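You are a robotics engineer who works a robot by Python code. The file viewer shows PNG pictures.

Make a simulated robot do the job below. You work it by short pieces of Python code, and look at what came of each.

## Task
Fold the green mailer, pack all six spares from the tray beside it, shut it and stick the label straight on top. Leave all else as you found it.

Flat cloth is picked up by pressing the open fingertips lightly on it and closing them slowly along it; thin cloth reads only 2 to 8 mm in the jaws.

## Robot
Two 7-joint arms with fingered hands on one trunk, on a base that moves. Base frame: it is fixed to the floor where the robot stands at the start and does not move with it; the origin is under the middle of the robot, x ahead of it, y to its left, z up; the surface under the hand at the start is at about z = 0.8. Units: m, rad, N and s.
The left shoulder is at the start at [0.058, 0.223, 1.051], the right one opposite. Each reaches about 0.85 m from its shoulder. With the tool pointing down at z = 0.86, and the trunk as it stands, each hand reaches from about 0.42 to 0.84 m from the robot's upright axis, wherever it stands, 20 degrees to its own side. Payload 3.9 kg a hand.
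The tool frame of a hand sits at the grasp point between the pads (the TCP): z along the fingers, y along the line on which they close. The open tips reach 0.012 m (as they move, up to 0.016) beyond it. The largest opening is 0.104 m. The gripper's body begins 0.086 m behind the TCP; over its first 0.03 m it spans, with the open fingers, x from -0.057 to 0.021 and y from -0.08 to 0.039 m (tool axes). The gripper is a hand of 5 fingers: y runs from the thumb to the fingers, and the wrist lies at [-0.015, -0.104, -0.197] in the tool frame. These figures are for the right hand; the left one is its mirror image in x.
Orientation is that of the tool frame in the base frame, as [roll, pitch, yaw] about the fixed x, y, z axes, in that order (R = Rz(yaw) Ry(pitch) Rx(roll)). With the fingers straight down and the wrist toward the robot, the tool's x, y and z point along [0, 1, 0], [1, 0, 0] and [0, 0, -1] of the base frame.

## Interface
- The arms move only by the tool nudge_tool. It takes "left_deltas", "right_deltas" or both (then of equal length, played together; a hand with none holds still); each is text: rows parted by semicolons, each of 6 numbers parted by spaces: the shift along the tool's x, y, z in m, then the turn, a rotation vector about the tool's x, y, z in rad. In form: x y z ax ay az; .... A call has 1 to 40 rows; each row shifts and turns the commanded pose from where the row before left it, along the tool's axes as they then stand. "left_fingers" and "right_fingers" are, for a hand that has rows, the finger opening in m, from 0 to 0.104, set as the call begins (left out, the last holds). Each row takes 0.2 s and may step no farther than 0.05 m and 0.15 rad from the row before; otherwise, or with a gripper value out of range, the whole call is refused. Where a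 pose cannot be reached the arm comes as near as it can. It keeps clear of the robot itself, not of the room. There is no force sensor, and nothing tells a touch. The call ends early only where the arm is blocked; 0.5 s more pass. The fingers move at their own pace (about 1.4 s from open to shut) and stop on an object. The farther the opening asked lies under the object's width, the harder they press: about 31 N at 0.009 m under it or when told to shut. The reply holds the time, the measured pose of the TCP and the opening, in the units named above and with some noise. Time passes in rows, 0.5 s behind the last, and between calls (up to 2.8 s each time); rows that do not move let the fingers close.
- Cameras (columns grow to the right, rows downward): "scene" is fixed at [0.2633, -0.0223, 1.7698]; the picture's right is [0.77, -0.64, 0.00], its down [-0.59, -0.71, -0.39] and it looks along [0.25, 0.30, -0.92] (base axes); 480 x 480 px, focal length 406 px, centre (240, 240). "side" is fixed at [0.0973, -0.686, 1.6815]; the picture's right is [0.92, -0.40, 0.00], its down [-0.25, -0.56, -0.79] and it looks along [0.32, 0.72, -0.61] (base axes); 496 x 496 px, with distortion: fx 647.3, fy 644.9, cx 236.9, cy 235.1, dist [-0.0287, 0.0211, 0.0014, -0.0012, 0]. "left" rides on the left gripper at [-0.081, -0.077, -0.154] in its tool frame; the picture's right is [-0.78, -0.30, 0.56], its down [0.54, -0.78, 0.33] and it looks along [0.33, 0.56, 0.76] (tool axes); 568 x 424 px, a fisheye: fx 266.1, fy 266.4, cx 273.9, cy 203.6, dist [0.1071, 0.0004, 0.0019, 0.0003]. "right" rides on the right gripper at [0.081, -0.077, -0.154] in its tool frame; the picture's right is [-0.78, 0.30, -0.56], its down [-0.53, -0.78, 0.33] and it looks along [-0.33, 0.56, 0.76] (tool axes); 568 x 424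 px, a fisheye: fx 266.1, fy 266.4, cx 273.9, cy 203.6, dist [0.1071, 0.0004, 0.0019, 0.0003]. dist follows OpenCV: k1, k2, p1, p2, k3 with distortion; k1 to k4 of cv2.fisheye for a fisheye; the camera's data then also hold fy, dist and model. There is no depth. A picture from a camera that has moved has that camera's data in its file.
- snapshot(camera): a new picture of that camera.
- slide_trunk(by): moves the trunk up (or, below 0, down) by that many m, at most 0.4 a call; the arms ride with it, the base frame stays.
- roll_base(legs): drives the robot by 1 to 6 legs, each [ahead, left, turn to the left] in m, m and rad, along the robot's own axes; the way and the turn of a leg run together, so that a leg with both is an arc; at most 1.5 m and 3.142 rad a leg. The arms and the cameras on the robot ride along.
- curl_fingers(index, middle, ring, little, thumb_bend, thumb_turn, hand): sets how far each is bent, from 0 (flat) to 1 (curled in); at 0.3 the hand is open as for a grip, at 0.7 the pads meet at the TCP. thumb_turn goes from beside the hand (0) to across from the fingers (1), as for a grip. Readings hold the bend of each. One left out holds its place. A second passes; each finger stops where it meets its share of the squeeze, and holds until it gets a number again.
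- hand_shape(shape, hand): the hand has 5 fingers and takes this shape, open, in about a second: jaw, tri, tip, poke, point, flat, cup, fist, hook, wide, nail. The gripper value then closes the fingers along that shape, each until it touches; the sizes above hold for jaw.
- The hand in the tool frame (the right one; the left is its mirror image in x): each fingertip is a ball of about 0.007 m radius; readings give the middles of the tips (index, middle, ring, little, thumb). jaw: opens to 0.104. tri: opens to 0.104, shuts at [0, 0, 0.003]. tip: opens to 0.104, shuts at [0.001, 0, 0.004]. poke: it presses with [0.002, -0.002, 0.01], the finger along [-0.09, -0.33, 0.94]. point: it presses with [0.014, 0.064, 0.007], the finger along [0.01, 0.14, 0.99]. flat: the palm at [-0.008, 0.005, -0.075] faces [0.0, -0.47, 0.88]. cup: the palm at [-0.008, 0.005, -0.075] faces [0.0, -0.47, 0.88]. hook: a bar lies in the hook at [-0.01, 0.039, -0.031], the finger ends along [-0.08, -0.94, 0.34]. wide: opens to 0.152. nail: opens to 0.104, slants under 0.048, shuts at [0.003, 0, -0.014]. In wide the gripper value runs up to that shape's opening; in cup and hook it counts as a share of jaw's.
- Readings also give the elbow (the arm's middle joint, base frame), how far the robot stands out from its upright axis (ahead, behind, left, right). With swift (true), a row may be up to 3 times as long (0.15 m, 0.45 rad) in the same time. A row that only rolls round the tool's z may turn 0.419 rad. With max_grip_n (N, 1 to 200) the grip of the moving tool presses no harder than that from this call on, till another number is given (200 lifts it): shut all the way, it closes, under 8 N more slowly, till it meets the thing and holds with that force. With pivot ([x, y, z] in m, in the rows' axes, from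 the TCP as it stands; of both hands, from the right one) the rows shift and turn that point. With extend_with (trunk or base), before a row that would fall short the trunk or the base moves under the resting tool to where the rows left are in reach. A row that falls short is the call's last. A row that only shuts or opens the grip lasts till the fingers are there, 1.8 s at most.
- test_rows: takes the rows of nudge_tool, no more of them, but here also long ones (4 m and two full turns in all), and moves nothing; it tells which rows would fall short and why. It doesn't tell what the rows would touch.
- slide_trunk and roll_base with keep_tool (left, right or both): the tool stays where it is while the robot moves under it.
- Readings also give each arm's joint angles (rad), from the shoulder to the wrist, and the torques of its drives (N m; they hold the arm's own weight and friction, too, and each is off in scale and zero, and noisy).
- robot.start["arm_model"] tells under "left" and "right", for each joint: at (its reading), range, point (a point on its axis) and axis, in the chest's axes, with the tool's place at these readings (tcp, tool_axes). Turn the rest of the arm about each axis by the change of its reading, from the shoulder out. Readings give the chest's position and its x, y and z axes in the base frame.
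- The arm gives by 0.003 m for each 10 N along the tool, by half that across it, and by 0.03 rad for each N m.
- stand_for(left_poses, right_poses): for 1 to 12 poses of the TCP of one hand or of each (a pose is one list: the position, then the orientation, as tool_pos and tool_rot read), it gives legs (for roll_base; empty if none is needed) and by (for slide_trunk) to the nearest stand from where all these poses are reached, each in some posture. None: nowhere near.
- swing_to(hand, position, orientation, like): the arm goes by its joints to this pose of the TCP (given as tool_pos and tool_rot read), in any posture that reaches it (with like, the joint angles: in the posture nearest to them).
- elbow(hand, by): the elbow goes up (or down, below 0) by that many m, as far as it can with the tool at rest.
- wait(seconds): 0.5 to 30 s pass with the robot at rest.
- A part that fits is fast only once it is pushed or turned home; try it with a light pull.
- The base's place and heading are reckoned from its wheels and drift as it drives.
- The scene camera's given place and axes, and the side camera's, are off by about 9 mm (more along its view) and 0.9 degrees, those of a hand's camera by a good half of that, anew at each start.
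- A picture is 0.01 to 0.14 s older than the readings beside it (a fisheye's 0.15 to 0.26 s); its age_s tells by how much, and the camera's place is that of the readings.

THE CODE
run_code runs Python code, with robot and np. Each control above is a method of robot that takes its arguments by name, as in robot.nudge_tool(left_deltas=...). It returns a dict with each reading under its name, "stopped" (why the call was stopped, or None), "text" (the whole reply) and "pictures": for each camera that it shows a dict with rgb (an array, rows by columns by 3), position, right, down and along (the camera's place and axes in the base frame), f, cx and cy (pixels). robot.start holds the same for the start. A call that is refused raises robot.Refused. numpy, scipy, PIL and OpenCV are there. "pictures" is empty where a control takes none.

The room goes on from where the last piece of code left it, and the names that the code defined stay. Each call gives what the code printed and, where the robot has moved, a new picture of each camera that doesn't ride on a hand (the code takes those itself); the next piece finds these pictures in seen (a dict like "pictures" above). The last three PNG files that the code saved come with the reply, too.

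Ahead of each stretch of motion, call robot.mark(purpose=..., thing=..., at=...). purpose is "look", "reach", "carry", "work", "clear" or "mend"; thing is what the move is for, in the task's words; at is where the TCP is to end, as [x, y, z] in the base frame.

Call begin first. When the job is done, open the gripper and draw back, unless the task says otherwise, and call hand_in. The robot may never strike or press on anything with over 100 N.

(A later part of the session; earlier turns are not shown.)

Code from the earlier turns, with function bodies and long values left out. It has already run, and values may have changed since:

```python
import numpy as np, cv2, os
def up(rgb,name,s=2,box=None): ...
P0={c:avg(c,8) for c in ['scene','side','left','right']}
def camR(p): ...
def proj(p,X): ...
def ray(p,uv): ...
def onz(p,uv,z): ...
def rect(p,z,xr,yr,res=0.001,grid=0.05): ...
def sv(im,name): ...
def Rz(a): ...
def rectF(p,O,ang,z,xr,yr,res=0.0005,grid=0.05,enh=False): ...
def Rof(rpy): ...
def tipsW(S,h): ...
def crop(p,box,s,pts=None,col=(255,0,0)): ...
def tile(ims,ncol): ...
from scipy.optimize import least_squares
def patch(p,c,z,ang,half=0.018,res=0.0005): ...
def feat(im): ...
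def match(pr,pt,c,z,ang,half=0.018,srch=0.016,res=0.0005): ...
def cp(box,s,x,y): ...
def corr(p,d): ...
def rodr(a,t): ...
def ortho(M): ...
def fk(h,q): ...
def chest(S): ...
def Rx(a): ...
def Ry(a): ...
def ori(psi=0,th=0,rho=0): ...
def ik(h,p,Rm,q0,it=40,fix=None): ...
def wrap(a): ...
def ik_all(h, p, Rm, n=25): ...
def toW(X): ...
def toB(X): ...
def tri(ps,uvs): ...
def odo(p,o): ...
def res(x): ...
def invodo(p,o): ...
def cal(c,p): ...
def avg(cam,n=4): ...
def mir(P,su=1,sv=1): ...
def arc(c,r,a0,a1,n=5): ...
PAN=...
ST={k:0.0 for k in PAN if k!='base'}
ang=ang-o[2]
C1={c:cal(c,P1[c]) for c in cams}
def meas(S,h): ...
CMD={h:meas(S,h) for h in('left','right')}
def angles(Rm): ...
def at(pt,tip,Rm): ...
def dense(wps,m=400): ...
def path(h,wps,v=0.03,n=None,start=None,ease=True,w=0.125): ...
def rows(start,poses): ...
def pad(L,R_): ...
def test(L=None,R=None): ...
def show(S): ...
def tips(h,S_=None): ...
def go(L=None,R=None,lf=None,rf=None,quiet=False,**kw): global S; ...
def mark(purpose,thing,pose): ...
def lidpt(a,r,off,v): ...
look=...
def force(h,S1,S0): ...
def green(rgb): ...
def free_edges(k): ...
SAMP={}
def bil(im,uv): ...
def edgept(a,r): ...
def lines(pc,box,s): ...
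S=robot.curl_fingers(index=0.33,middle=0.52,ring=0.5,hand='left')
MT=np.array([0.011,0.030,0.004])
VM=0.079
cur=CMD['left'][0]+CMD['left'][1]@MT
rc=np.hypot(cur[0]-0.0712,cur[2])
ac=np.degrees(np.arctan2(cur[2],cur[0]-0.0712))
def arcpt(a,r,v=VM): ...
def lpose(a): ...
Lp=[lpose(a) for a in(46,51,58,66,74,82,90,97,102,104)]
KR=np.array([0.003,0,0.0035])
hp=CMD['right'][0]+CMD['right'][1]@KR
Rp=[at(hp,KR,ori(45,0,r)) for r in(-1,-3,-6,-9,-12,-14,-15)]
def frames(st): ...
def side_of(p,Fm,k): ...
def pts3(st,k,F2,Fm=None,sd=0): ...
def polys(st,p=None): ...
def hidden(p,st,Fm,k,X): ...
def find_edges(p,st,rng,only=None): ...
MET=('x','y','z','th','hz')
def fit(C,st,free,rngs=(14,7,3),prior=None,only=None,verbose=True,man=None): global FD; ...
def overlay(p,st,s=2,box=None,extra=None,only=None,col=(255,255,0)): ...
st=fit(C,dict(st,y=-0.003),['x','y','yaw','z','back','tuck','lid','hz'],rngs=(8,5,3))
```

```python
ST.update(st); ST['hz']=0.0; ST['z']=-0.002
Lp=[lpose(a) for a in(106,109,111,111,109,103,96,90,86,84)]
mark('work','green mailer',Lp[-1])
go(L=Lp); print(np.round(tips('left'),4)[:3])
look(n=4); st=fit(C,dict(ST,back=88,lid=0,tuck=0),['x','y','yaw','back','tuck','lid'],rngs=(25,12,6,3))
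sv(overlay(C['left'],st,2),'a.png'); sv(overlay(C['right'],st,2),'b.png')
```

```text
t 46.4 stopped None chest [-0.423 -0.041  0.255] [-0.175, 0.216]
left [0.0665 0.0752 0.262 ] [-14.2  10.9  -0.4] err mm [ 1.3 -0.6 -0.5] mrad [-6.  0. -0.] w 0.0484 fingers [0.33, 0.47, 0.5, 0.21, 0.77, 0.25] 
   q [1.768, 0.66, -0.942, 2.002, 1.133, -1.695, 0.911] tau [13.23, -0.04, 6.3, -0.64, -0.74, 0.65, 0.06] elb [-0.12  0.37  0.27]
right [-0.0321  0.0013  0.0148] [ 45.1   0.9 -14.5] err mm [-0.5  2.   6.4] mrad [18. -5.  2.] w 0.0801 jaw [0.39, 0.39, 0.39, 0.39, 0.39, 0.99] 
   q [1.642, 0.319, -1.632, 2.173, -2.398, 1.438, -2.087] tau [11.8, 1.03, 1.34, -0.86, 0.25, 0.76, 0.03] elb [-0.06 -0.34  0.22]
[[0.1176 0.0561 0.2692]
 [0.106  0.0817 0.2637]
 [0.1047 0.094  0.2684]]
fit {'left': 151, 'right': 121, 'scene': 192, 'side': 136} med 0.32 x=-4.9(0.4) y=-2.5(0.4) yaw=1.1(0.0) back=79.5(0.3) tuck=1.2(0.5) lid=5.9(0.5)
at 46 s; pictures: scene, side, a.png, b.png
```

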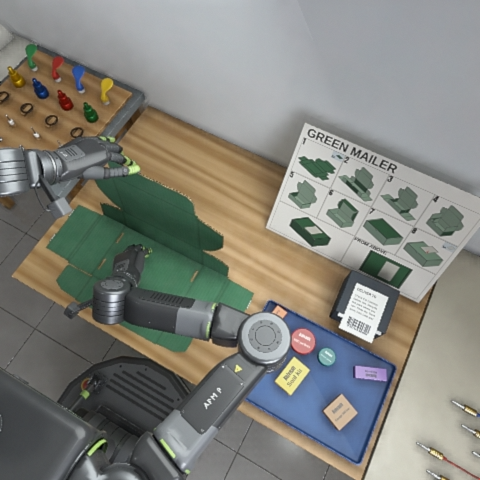

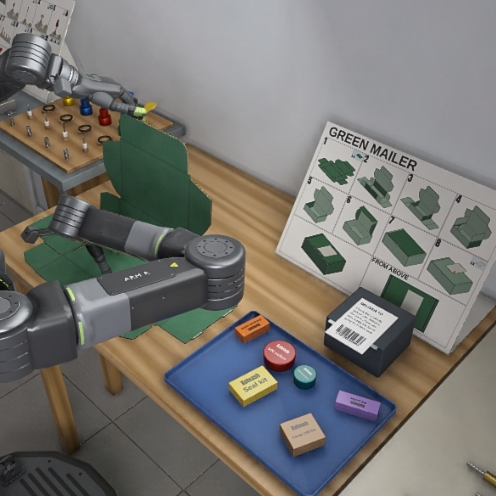

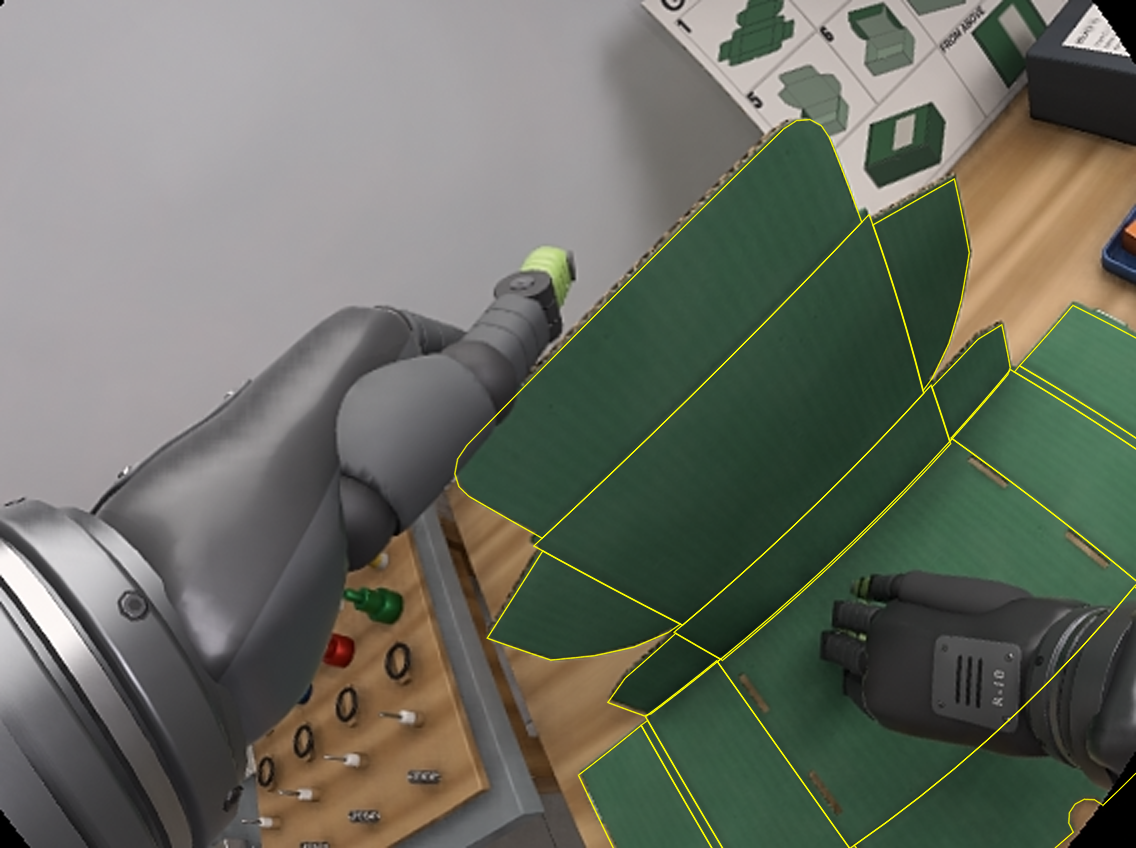

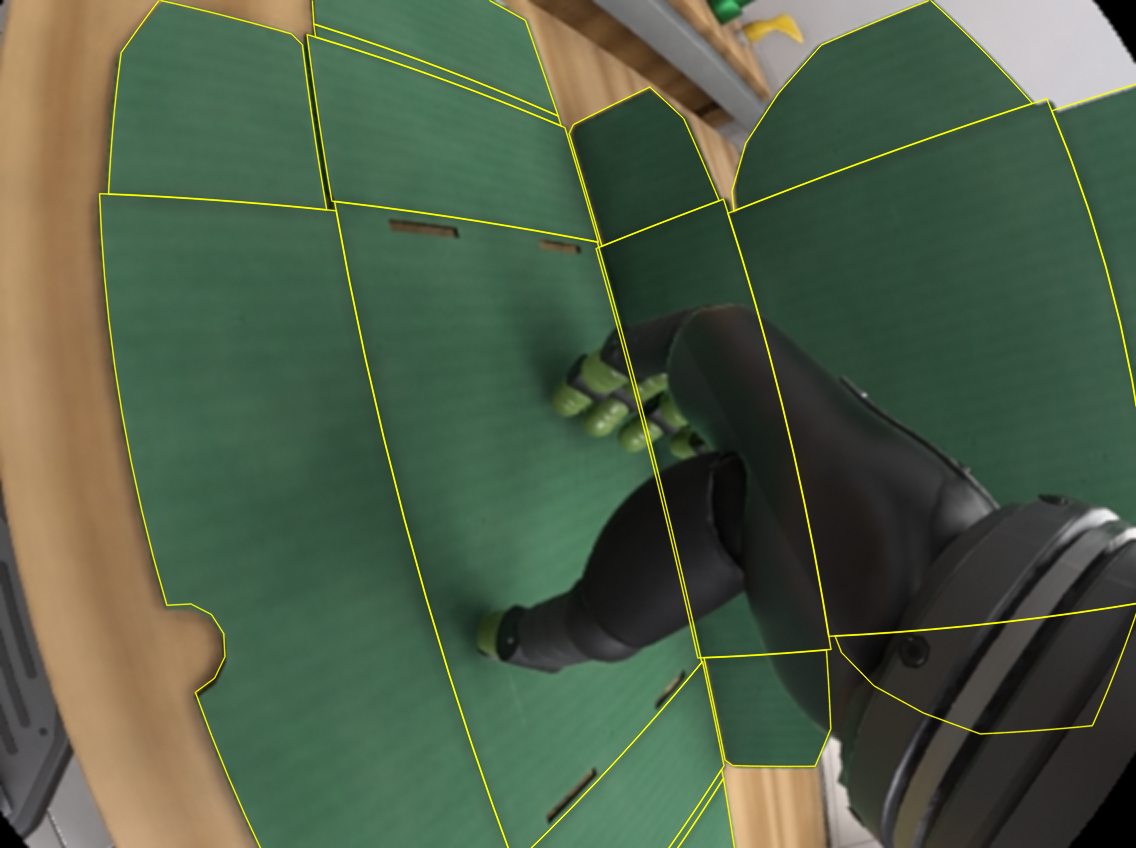

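```python
ST.update(st)
Lp=[lpose(a) for a in(82,77,72,69,68)]
mark('look','green mailer',Lp[-1])
go(L=Lp); print(np.round(tips('left'),4)[:3])
look(n=4); st=fit(C,dict(ST,back=72,lid=4,tuck=0),['x','y','yaw','back','tuck','lid'],rngs=(25,12,6,3))
Fm=frames(st); print('gap',[round(float(((t-Fm['tuck'][1])@Fm['tuck'][0])[2]),4) for t in tips('left')])
sv(overlay(C['left'],st,2),'a.png')
```

```text
t 47.6 stopped None chest [-0.422 -0.041  0.255] [-0.175, 0.216]
left [0.1389 0.0721 0.2454] [-8.8 11.4 -0.3] err mm [ 1.3 -0.5  0.6] mrad [-5. -0. -4.] w 0.0484 fingers [0.33, 0.47, 0.5, 0.21, 0.77, 0.25] 
   q [1.742, 0.569, -1.016, 1.78, 0.979, -1.614, 0.864] tau [14.77, 0.7, 6.69, 0.24, -0.78, 0.66, 0.0] elb [-0.1   0.34  0.26]
right [-0.0321  0.0013  0.0148] [ 45.1   0.9 -14.5] err mm [-0.5  2.   6.4] mrad [18. -5.  2.] w 0.0801 jaw [0.39, 0.39, 0.39, 0.39, 0.39, 0.99] 
   q [1.642, 0.319, -1.632, 2.173, -2.398, 1.438, -2.087] tau [12.43, 0.98, 1.7, -0.95, 0.3, 0.81, -0.05] elb [-0.06 -0.35  0.22]
[[0.1915 0.058  0.2531]
 [0.1775 0.0824 0.2474]
 [0.175  0.0945 0.2521]]
fit {'left': 118, 'right': 133, 'scene': 206, 'side': 138} med 0.35 x=-4.5(0.4) y=-1.9(0.4) yaw=1.1(0.0) back=65.6(0.4) tuck=0.6(0.7) lid=4.2(0.5)
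gap [-0.0207, -0.0099, -0.0062, -0.0228, 0.0147]
at 48 s; pictures: scene, side, a.png
```

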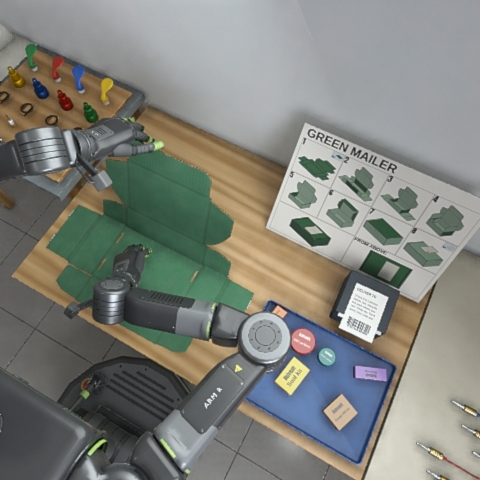

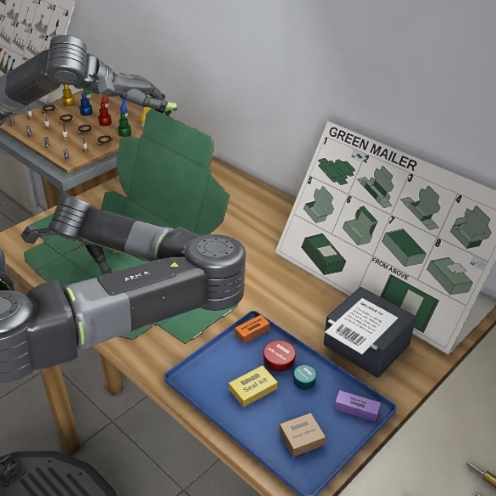

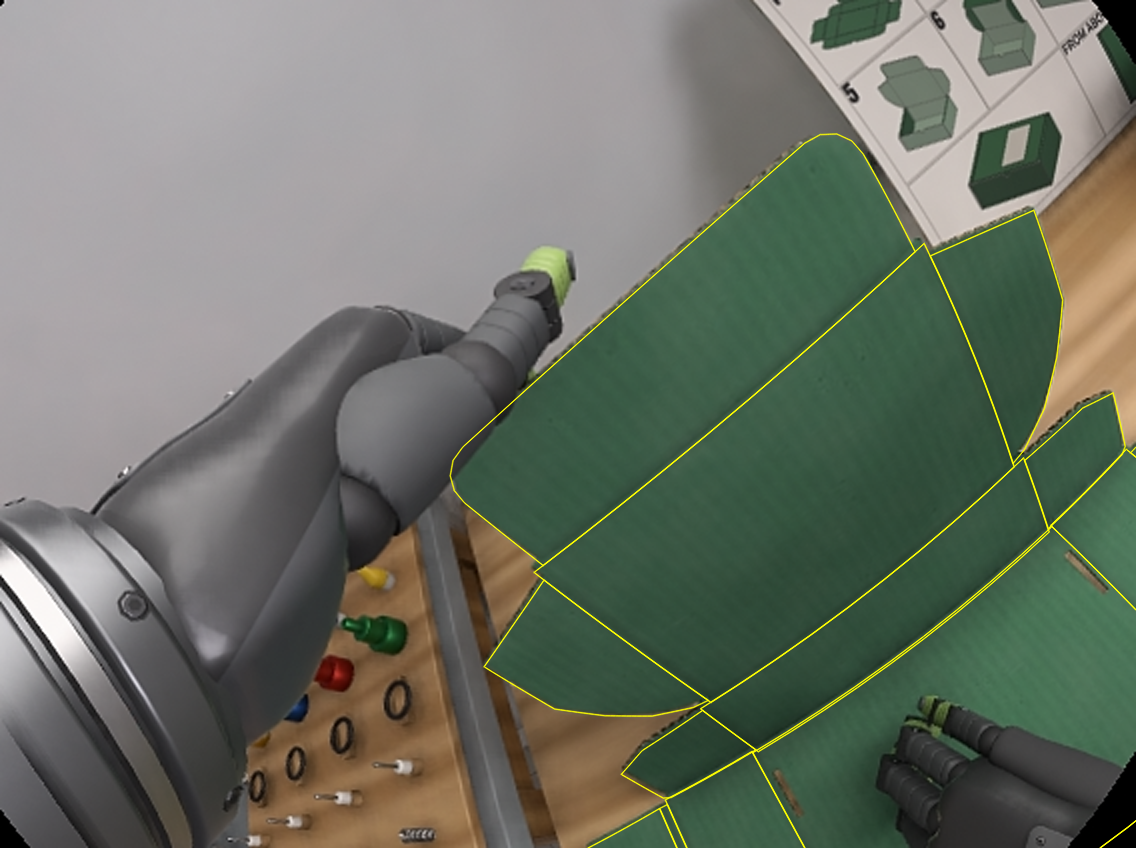

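```python
ST.update(st)
def lpose(a): f=np.clip((a-44)/70,0,1); return at(arcpt(a,0.2665-0.002*f),MT,ori(-25*f,12-2*f))
Lp=[lpose(a) for a in(66,60,53,47,43,42)]
Rh=ori(3,2,12); hold2=(np.array([-0.003,-0.226,0.0115]),Rh)
Rp=[CMD['right']]*5+path('right',[(np.array([-0.033,-0.03,0.035]),ori(38,0,-11)),(np.array([-0.012,-0.19,0.04]),ori(8,2,8)),(np.array([-0.003,-0.226,0.022]),Rh)],v=0.035)+[(np.array([-0.003,-0.226,0.016]),Rh),hold2]
test(L=Lp,R=Rp)
mark('reach','green mailer',hold2)
go(L=Lp,R=Rp,rf=None); print(np.round(tips('left'),4)[:3]); print(np.round(tips('right'),4))
look(n=4); st=fit(C,dict(ST,back=46,lid=2,tuck=0),['x','y','yaw','back','tuck','lid'],rngs=(25,12,6,3))
Fm=frames(st); print('gap',[round(float(((t-Fm['tuck'][1])@Fm['tuck'][0])[2]),4) for t in tips('left')])
sv(overlay(C['left'],st,2),'a.png'); sv(overlay(C['right'],st,2),'b.png')
```

```text
every row is in reach
left fingertips at the last pose, as now bent (base frame): [[0.55, 0.542, 0.985], [0.525, 0.556, 0.98], [0.517, 0.566, 0.984], [0.531, 0.594, 1.013], [0.551, 0.496, 1.029]]
right fingertips at the last pose, as now bent (base frame): [[0.419, 0.191, 0.811], [0.426, 0.175, 0.807], [0.433, 0.161, 0.808], [0.441, 0.144, 0.819], [0.335, 0.145, 0.807]]
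t 52.2 stopped None chest [-0.421 -0.045  0.255] [-0.175, 0.216]
left [0.2392 0.0696 0.1754] [ 0.1 11.8  0. ] err mm [ 1.8  1.6 -0.9] mrad [-0.  3.  1.] w 0.0484 fingers [0.33, 0.47, 0.51, 0.21, 0.77, 0.25] 
   q [1.667, 0.428, -1.133, 1.447, 0.766, -1.429, 0.878] tau [16.98, 0.88, 7.1, 1.58, -0.65, 0.54, 0.0] elb [-0.08  0.3   0.24]
right [-0.0041 -0.2276  0.0145] [ 3.   2.1 11.9] err mm [-1.1 -1.6  3. ] mrad [-1. -2. -1.] w 0.0793 jaw [0.39, 0.4, 0.39, 0.39, 0.4, 0.99] 
   q [1.435, 1.194, -1.421, 2.379, -2.335, 1.133, -1.801] tau [7.52, 1.95, 2.21, 1.29, 0.1, -0.1, 0.03] elb [-0.24 -0.56  0.21]
[[0.2933 0.0637 0.1835]
 [0.2757 0.0857 0.1778]
 [0.2714 0.0973 0.1825]]
[[ 0.0421 -0.2181  0.0139]
 [ 0.0439 -0.235   0.0102]
 [ 0.0461 -0.2516  0.0103]
 [ 0.047  -0.2701  0.0221]
 [-0.0511 -0.2296  0.01  ]]
fit {'left': 56, 'right': 68, 'scene': 205, 'side': 224} med 0.31 x=-6.2(0.4) y=-1.1(0.4) yaw=1.2(0.1) back=45.7(0.6) tuck=-0.0(1.4) lid=-1.7(0.9)
gap [-0.0256, -0.0179, -0.0116, -0.0088, 0.0163]
at 52 s; pictures: scene, side, a.png, b.png
```

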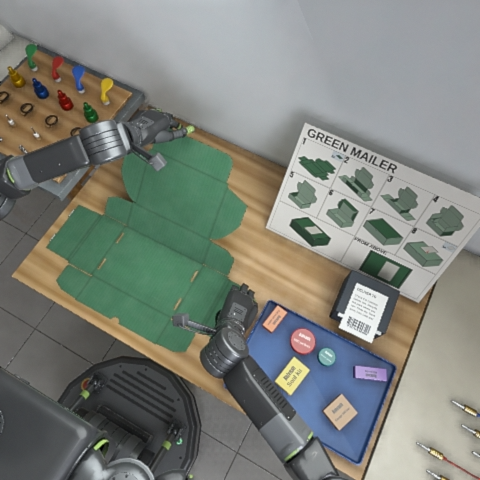

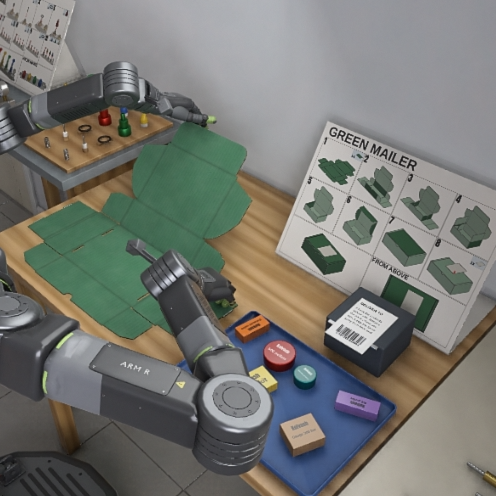

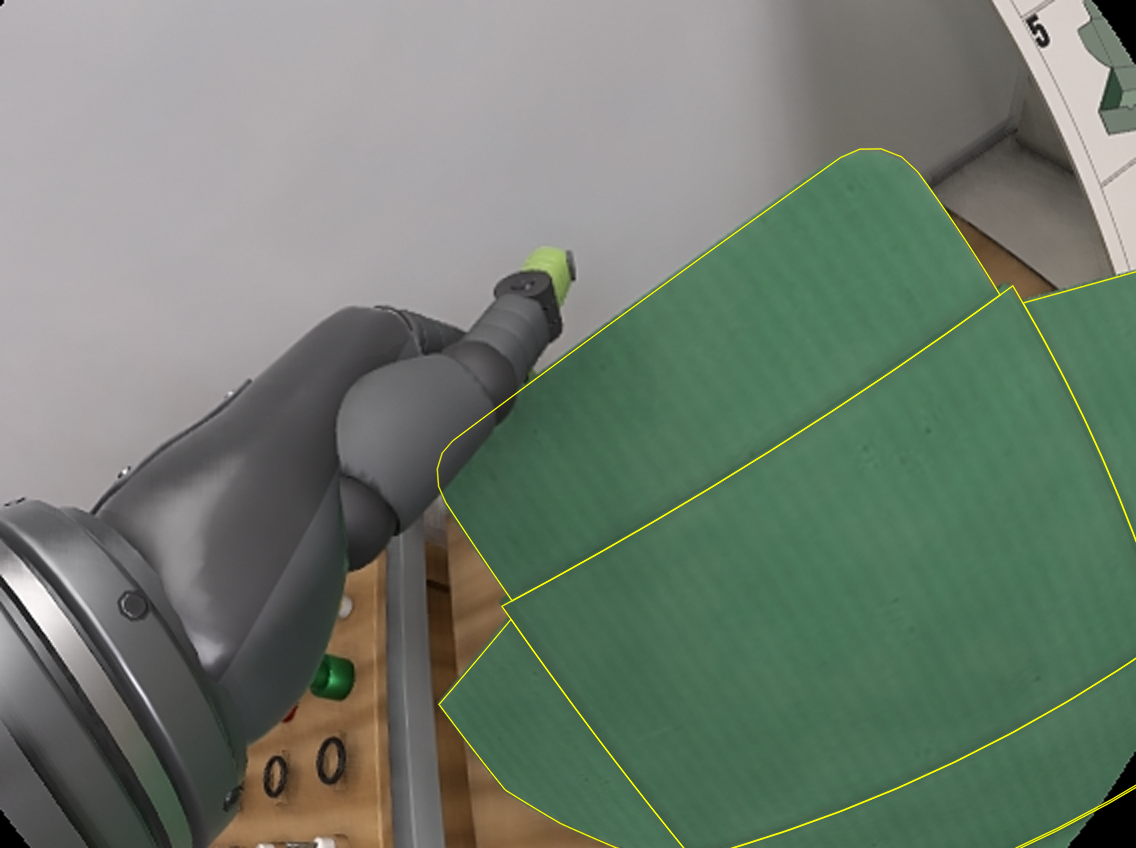

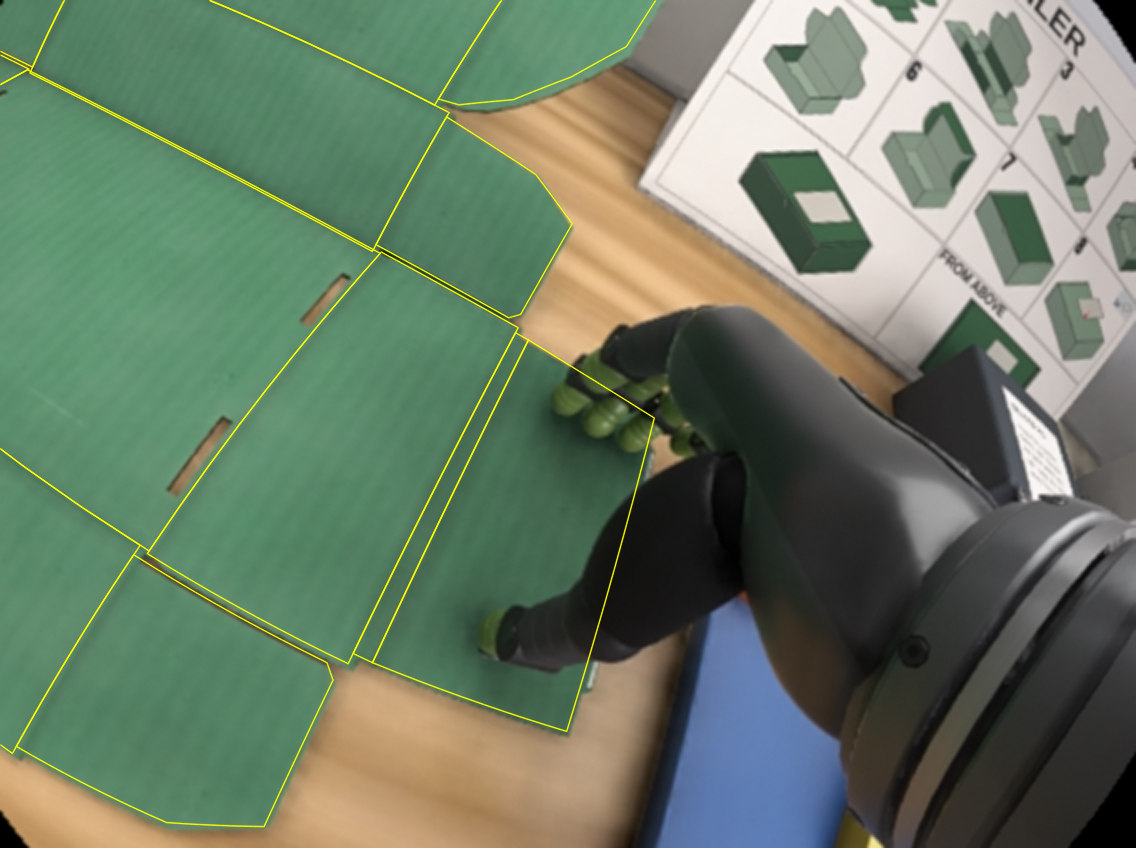

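```python
ST.update(st)
def lpose2(a,pe=-70):
    f=np.clip((a-44)/110,0,1); g=np.clip((a-100)/50,0,1)
    return at(arcpt(a,0.2665-0.003*f-0.02*g,0.079-0.012*f),MT,ori(pe*f**1.3,12-4*f))
for pe in(-50,-70,-85):
    print(pe); test(L=[lpose2(a,pe) for a in range(48,160,8)])
for cz,cx,tilt in((0.258,0.019,9.7),(0.36,0.0,6),(0.44,-0.02,2)):
    cP=np.array([-0.44+cx,-0.043,cz]); cRR=Ry(np.radians(tilt)); out=[]
    for a in(44,80,120,140,158):
        p,Rm=lpose2(a); o=ik_all('left',cRR.T@(p-cP),cRR.T@Rm,15); out.append('%d:%s'%(a,'%.2f'%max(k[0] for k in o) if o else 'X'))
    print(cz,out)
```

```text
-50
left hand would fall short: row 11, 12, 13, 14 (row 11: joint 4 at its end (1 is at the shoulder); short by 0.025 m and 0.052 rad; the last pose is in reach with the trunk moved by -0.15 m; with extend_with the robot looks for a place from which the rows are in reach)
left fingertips at the last pose, as now bent (base frame): [[0.155, 0.361, 0.92], [0.149, 0.389, 0.916], [0.151, 0.401, 0.92], [0.183, 0.408, 0.947], [0.123, 0.328, 0.964]]
-70
left hand would fall short: row 12, 13, 14 (row 12: joint 4 at its end (1 is at the shoulder); short by 0.031 m and 0.087 rad; the last pose is in reach with the trunk moved by -0.15 m; with extend_with the robot looks for a place from which the rows are in reach)
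left fingertips at the last pose, as now bent (base frame): [[0.145, 0.358, 0.92], [0.149, 0.386, 0.916], [0.155, 0.397, 0.92], [0.188, 0.393, 0.947], [0.104, 0.338, 0.964]]
-85
every row is in reach
left fingertips at the last pose, as now bent (base frame): [[0.138, 0.358, 0.92], [0.148, 0.385, 0.916], [0.157, 0.394, 0.92], [0.188, 0.381, 0.947], [0.093, 0.349, 0.964]]
0.258 ['44:0.46', '80:0.33', '120:0.07', '140:-0.10', '158:-0.18']
0.36 ['44:0.63', '80:0.46', '120:-0.01', '140:-0.10', '158:-0.06']
0.44 ['44:0.72', '80:0.53', '120:0.05', '140:0.03', '158:0.14']
at 52 s; pictures: scene, side
```

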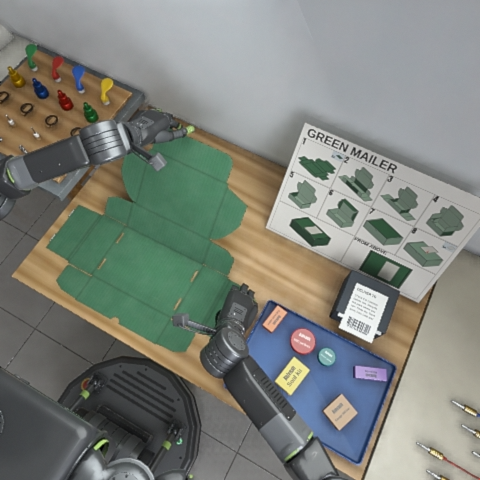

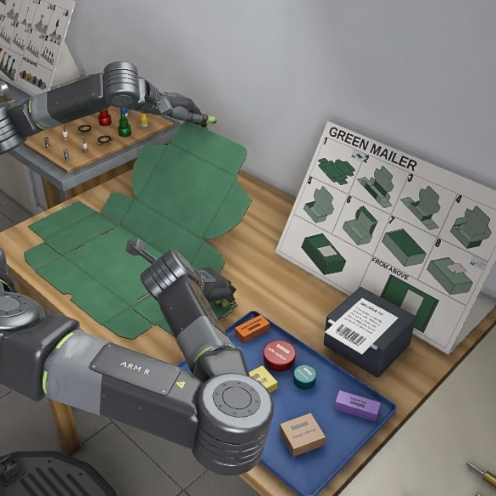

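```python
from scipy.optimize import brentq
MCP=np.array([[0.009,0.026,-0.064],[-0.011,0.029,-0.063],[-0.029,0.026,-0.066],[-0.046,0.018,-0.072]]); FL=np.array([[.043,.025,.015],[.045,.025,.015],[.043,.025,.015],[.035,.02,.014]])
def seg(a,b,r0,r1,n): return [np.r_[np.array(a)+(np.array(b)-np.array(a))*t,r0+(r1-r0)*t] for t in np.linspace(0,1,n)]
def handmodel(h,ft):
    sg=np.array([1 if h=='right' else -1,1,1]); ft=np.array(ft)*sg; B={}
    for i,nm in enumerate(('index','middle','ring','little')):
        d=(ft[i]-MCP[i])[1:]; l=FL[i]; f=lambda b: abs(l[0]+l[1]*np.exp(1j*b)+l[2]*np.exp(1.7j*b))-np.linalg.norm(d)
        b=brentq(f,0,2.2) if f(0)>0 and f(2.2)<0 else 0; a=np.arctan2(d[1],d[0])-np.angle(l[0]+l[1]*np.exp(1j*b)+l[2]*np.exp(1.7j*b))
        z1=l[0]*np.exp(1j*a); z2=z1+l[1]*np.exp(1j*(a+b)); dx=ft[i,0]-MCP[i,0]
        pip=MCP[i]+[dx*.55,z1.real,z1.imag]; dip=MCP[i]+[dx*.85,z2.real,z2.imag]
        B[nm+'_tip']=[np.r_[ft[i],0.0075]]; B[nm]=seg(MCP[i],pip,.011,.009,5)+seg(pip,dip,.009,.008,4)
    cmc=np.array([0.004,-0.032,-0.098]); t=ft[4]; d=t-cmc; L_=np.linalg.norm(d); d/=L_; out=np.array([0.3*(t[0]>0.02),-1,0.2]); out=out-d*(out@d); out/=np.linalg.norm(out)
    bow=np.sqrt(max(0.108**2-L_**2,0))*0.42; m=cmc+d*L_*0.52+out*bow; ip=cmc+d*L_*0.83+out*bow*0.6
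    B['thumb_tip']=[np.r_[t,0.008]]; B['thumb']=seg(cmc,(cmc+m)/2,.017,.018,3)+seg((cmc+m)/2,m,.018,.011,3)+seg(m,ip,.0105,.0095,4)
    B['palm']=sum([seg((x,-0.045,-0.115),(x,0.018-0.008*(x<-0.03),-0.073),.019,.015,6) for x in(0.005,-0.017,-0.041)],[])
    B['wrist']=seg((-.015,-.052,-.128),(-.015,-.075,-.158),.032,.04,3)+[np.array([-.015,-.104,-.197,.058])]
    B['cam']=[np.array([.086,-.085,-.166,.024])]+seg((.02,-.085,-.165),(.08,-.088,-.17),.011,.011,4)
    return {k:np.array(v)*np.r_[sg,1] for k,v in B.items()}
def placed(B,pose): return {k:np.c_[v[:,:3]@pose[1].T+pose[0],v[:,3]] for k,v in B.items()}
def pdist(st,k,X,Fm=None):
    Fm=Fm or frames(st); Q=(X[:,:3]-Fm[k][1])@Fm[k][0]; P=(np.array(PAN[k][3])*1000).astype(np.float32)
    o=np.array([max(0,-cv2.pointPolygonTest(P,(float(q[0]*1000),float(q[1]*1000)),True))/1000 for q in Q])
    return np.hypot(o,np.maximum(np.abs(Q[:,2])-st['th']/2,0))-X[:,3]
def clear(B,pose,st,thr=0.006,skip=()):
    Bp=placed(B,pose); Fm=frames(st); out=[]
    for n,X in Bp.items():
        if (X[:,2]-X[:,3]).min()<thr-0.002 and ((X[:,0]>-0.19)&(X[:,1]<0.295)&(X[:,2]-X[:,3]<thr-0.002)).any(): out.append('%s/table %.0f'%(n,1000*((X[:,2]-X[:,3]).min()+0.001)))
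        for k in PAN:
            if k in skip: continue
            d=pdist(st,k,X,Fm).min()
            if d<thr: out.append('%s/%s %.0f'%(n,k,d*1000))
    return out
def hh(BL,pl,BR,pr):
    A=placed(BL,pl); Bq=placed(BR,pr); best=(9,)
    for a,X in A.items():
        for b,Y in Bq.items():
            d=(np.linalg.norm(X[:,None,:3]-Y[None,:,:3],axis=2)-X[:,3,None]-Y[None,:,3]).min()
            if d<best[0]: best=(round(float(d),3),a,b)
    return best
def drawhand(im,p,B,pose,s,box=(0,0)):
    for k,X in placed(B,pose).items():
        XB=toB(X[:,:3]); uv=(proj(p,XB)-box[:2]+.5)*s; r=X[:,3]/np.linalg.norm(XB-p['position'],axis=1)*p['f']*s
        for (u,v),rr in zip(uv,r): cv2.circle(im,(int(u),int(v)),int(rr),(255,0,0),1,cv2.LINE_AA)
    return im
S_=robot.start; ims=[]
for c,box,s in(('side',(50,40,200,180),5),('scene',(40,110,190,250),5)):
    p=cal(c,P0[c]); pose=(toW(S_['left_tool_pos'])[0]-np.array([0,0.0024,0]),Rz(-ang)@Rof(S_['left_tool_rot']))
    ims.append(drawhand(crop(p,box,s).copy(),p,handmodel('left',S_['left_fingertips']),pose,s,box))
ims.append(drawhand(crop(C['side'],(130,220,280,360),5).copy(),C['side'],handmodel('right',S['right_fingertips']),meas(S,'right'),5,(130,220)))
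ims.append(drawhand(crop(C['scene'],(70,80,220,220),5).copy(),C['scene'],handmodel('left',S['left_fingertips']),meas(S,'left'),5,(70,80)))
sv(tile(ims,2),'a.png')
BL=handmodel('left',S['left_fingertips']); BR=handmodel('right',S['right_fingertips'])
def lpose2(a):
    f=np.clip((a-60)/90,0,1); g=np.clip((a-105)/45,0,1)
    return at(arcpt(a,0.266-0.003*f-0.028*g,0.079-0.019*f),MT,ori(-85*f**1.25,12-4*f,-18*g))
for a in range(50,160,12):
    s2=dict(ST,back=a-5,lid=9,tuck=2); print(a,clear(BL,lpose2(a),s2,0.004),[x for x in clear(BR,CMD['right'],s2,0.01) if 'inR' not in x and 'table' not in x],hh(BL,lpose2(a),BR,CMD['right']))
test(L=[lpose2(a) for a in range(48,166,8)])
```

```text
50 ['ring_tip/tuck -0', 'ring/tuck 2'] [] (0.248, 'cam', 'cam')
62 ['ring_tip/tuck 1'] [] (0.24, 'cam', 'cam')
74 [] [] (0.242, 'cam', 'cam')
86 [] [] (0.256, 'cam', 'cam')
98 [] [] (0.222, 'thumb_tip', 'cam')
110 [] [] (0.198, 'thumb_tip', 'cam')
122 [] [] (0.19, 'thumb_tip', 'cam')
134 ['index_tip/tuck 1', 'middle_tip/tuck 3'] [] (0.182, 'index', 'cam')
146 ['index_tip/tuck 0', 'middle_tip/tuck -1'] [] (0.187, 'index', 'cam')
158 ['index_tip/tuck 3', 'middle_tip/lid 3', 'middle_tip/tuck -2', 'ring_tip/lid 2', 'ring_tip/tuck 3'] [] (0.199, 'index', 'cam')
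every row is in reach
left fingertips at the last pose, as now bent (base frame): [[0.134, 0.35, 0.891], [0.145, 0.375, 0.881], [0.155, 0.383, 0.881], [0.191, 0.372, 0.901], [0.103, 0.351, 0.947]]
at 52 s; pictures: scene, side, a.png
```

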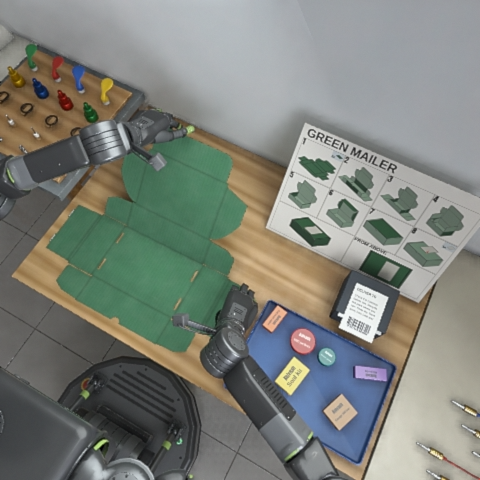

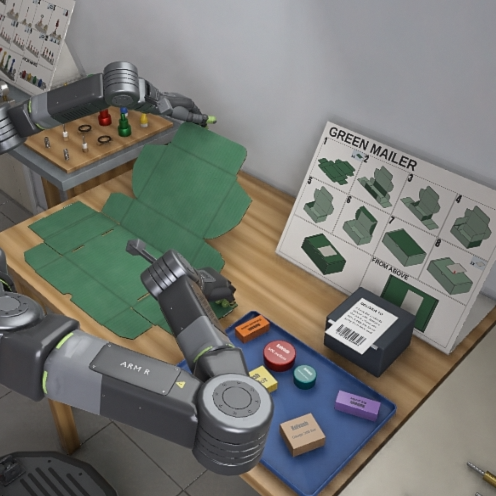

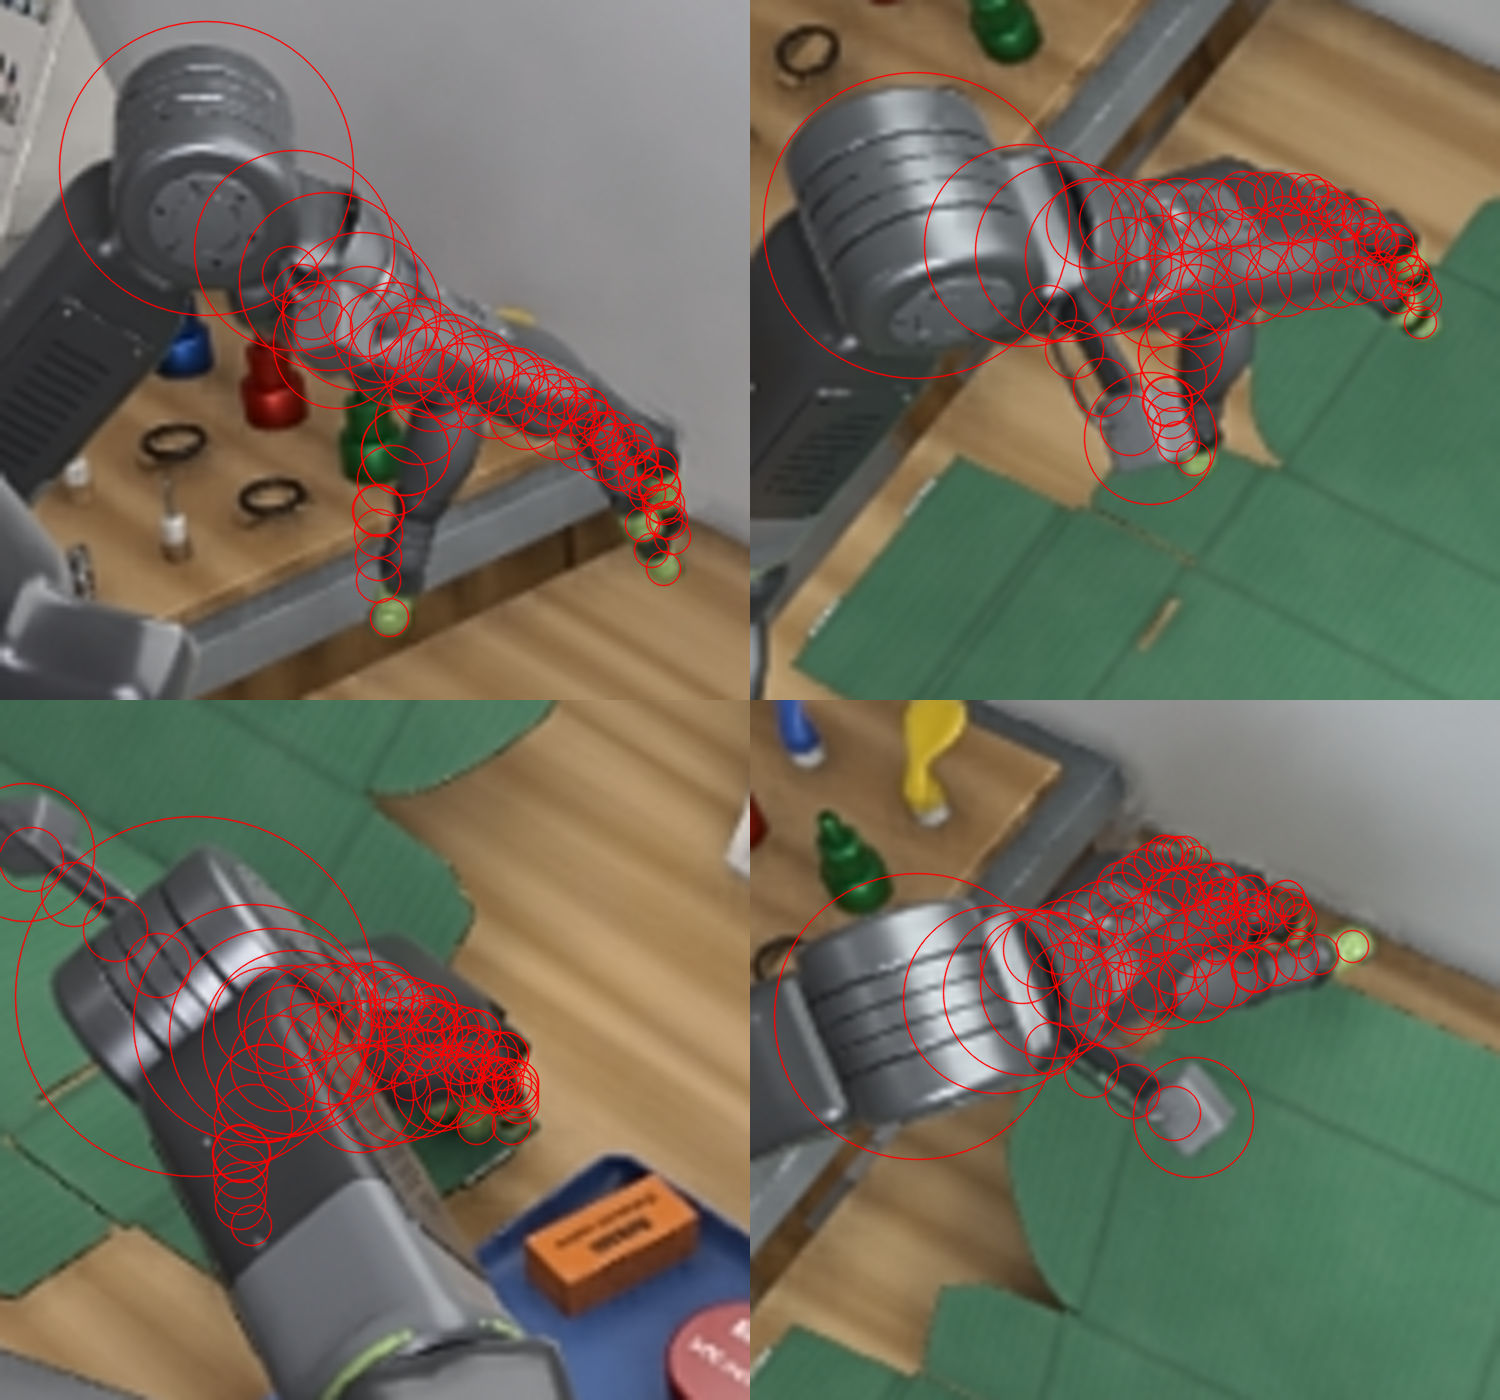

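```python
import inspect
def handmodel(h,ft):
    sg=np.array([1 if h=='right' else -1,1,1]); ft=np.array(ft)*sg; B={}
    for i,nm in enumerate(('index','middle','ring','little')):
        d=(ft[i]-MCP[i])[1:]; l=FL[i]; f=lambda b: abs(l[0]+l[1]*np.exp(1j*b)+l[2]*np.exp(1.7j*b))-np.linalg.norm(d)
        b=brentq(f,0,2.2) if f(0)>0 and f(2.2)<0 else 0; a=np.arctan2(d[1],d[0])-np.angle(l[0]+l[1]*np.exp(1j*b)+l[2]*np.exp(1.7j*b))
        z1=l[0]*np.exp(1j*a); z2=z1+l[1]*np.exp(1j*(a+b)); dx=ft[i,0]-MCP[i,0]
        pip=MCP[i]+[dx*.55,z1.real,z1.imag]; dip=MCP[i]+[dx*.85,z2.real,z2.imag]
        B[nm+'_tip']=[np.r_[ft[i],0.0075]]; B[nm]=seg(MCP[i],pip,.011,.009,5)+seg(pip,dip,.009,.008,4)
    cmc=np.array([0.003,-0.02,-0.088]); t=ft[4]; d=t-cmc; L_=np.linalg.norm(d); d/=L_; out=np.array([0.3*(t[0]>0.02),-1,0.2]); out=out-d*(out@d); out/=np.linalg.norm(out)
    bow=np.sqrt(max(0.0995**2-L_**2,0))*0.36; m=cmc+d*L_*0.52+out*bow; ip=cmc+d*L_*0.83+out*bow*0.6
    B['thumb_tip']=[np.r_[t,0.008]]; B['thumb']=seg(cmc,(cmc+m)/2,.017,.017,3)+seg((cmc+m)/2,m,.017,.011,3)+seg(m,ip,.0105,.0095,4)
    B['palm']=sum([seg((x,-0.04,-0.118),(x,0.02-0.006*(x<-0.03),-0.078),.02,.017,6) for x in(0.005,-0.017,-0.041)],[])
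    B['wrist']=seg((-.015,-.052,-.128),(-.015,-.075,-.158),.032,.04,3)+[np.array([-.015,-.104,-.197,.055])]
    B['cam']=[np.array([.086,-.085,-.166,.024])]+seg((.02,-.085,-.165),(.08,-.088,-.17),.011,.011,4)
    return {k:np.array(v)*np.r_[sg,1] for k,v in B.items()}
Lp=path('left',[lpose2(a) for a in range(46,151,4)],v=0.038,w=0.14)
Rp=[(CMD['right'][0]+np.array([0,0,-0.0025]),CMD['right'][1])]
print(len(Lp)); mark('work','green mailer',Lp[-1])
go(L=Lp,R=Rp); print(np.round(tips('left'),4)[:3])
look(n=4); st=fit(C,dict(ST,back=143,lid=9,tuck=2),['x','y','yaw','back','tuck','lid'],rngs=(25,12,6,3))
sv(overlay(C['left'],st,2),'a.png'); sv(overlay(C['right'],st,2),'b.png'); sv(overlay(C['side'],st,4,(0,80,300,380)),'c.png')
```

```text
17
t 56.1 stopped None chest [-0.423 -0.042  0.257] [-0.175, 0.216]
left [-0.1439  0.0921  0.1221] [-85.    8.3 -18. ] err mm [2.  2.3 1.3] mrad [-5. -0. -1.] w 0.0485 fingers [0.33, 0.47, 0.51, 0.21, 0.77, 0.25] 
   q [1.049, 0.972, -0.592, 2.244, 2.047, -1.429, -0.227] tau [9.42, 4.54, 4.97, 0.78, 0.4, 0.49, 0.01] elb [-0.23  0.45  0.14]
right [-0.0046 -0.2277  0.0144] [ 2.9  2.1 11.8] err mm [-1.6 -1.7  5.4] mrad [-3. -1. -2.] w 0.0799 jaw [0.39, 0.39, 0.39, 0.39, 0.4, 0.98] 
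   q [1.428, 1.192, -1.426, 2.37, -2.339, 1.126, -1.805] tau [7.38, 0.97, 1.55, 1.24, 0.46, -0.19, 0.02] elb [-0.25 -0.56  0.21]
[[-0.1457  0.0375  0.1287]
 [-0.127   0.0561  0.1175]
 [-0.1146  0.0606  0.1187]]
fit {'left': 37, 'right': 67, 'scene': 120, 'side': 91} med 0.38 x=-7.6(0.4) y=-1.6(0.5) yaw=1.4(0.1) back=135.6(0.4) tuck=-0.4(1.3) lid=23.2(0.8)
at 56 s; pictures: scene, side, a.png, b.png, c.png
```

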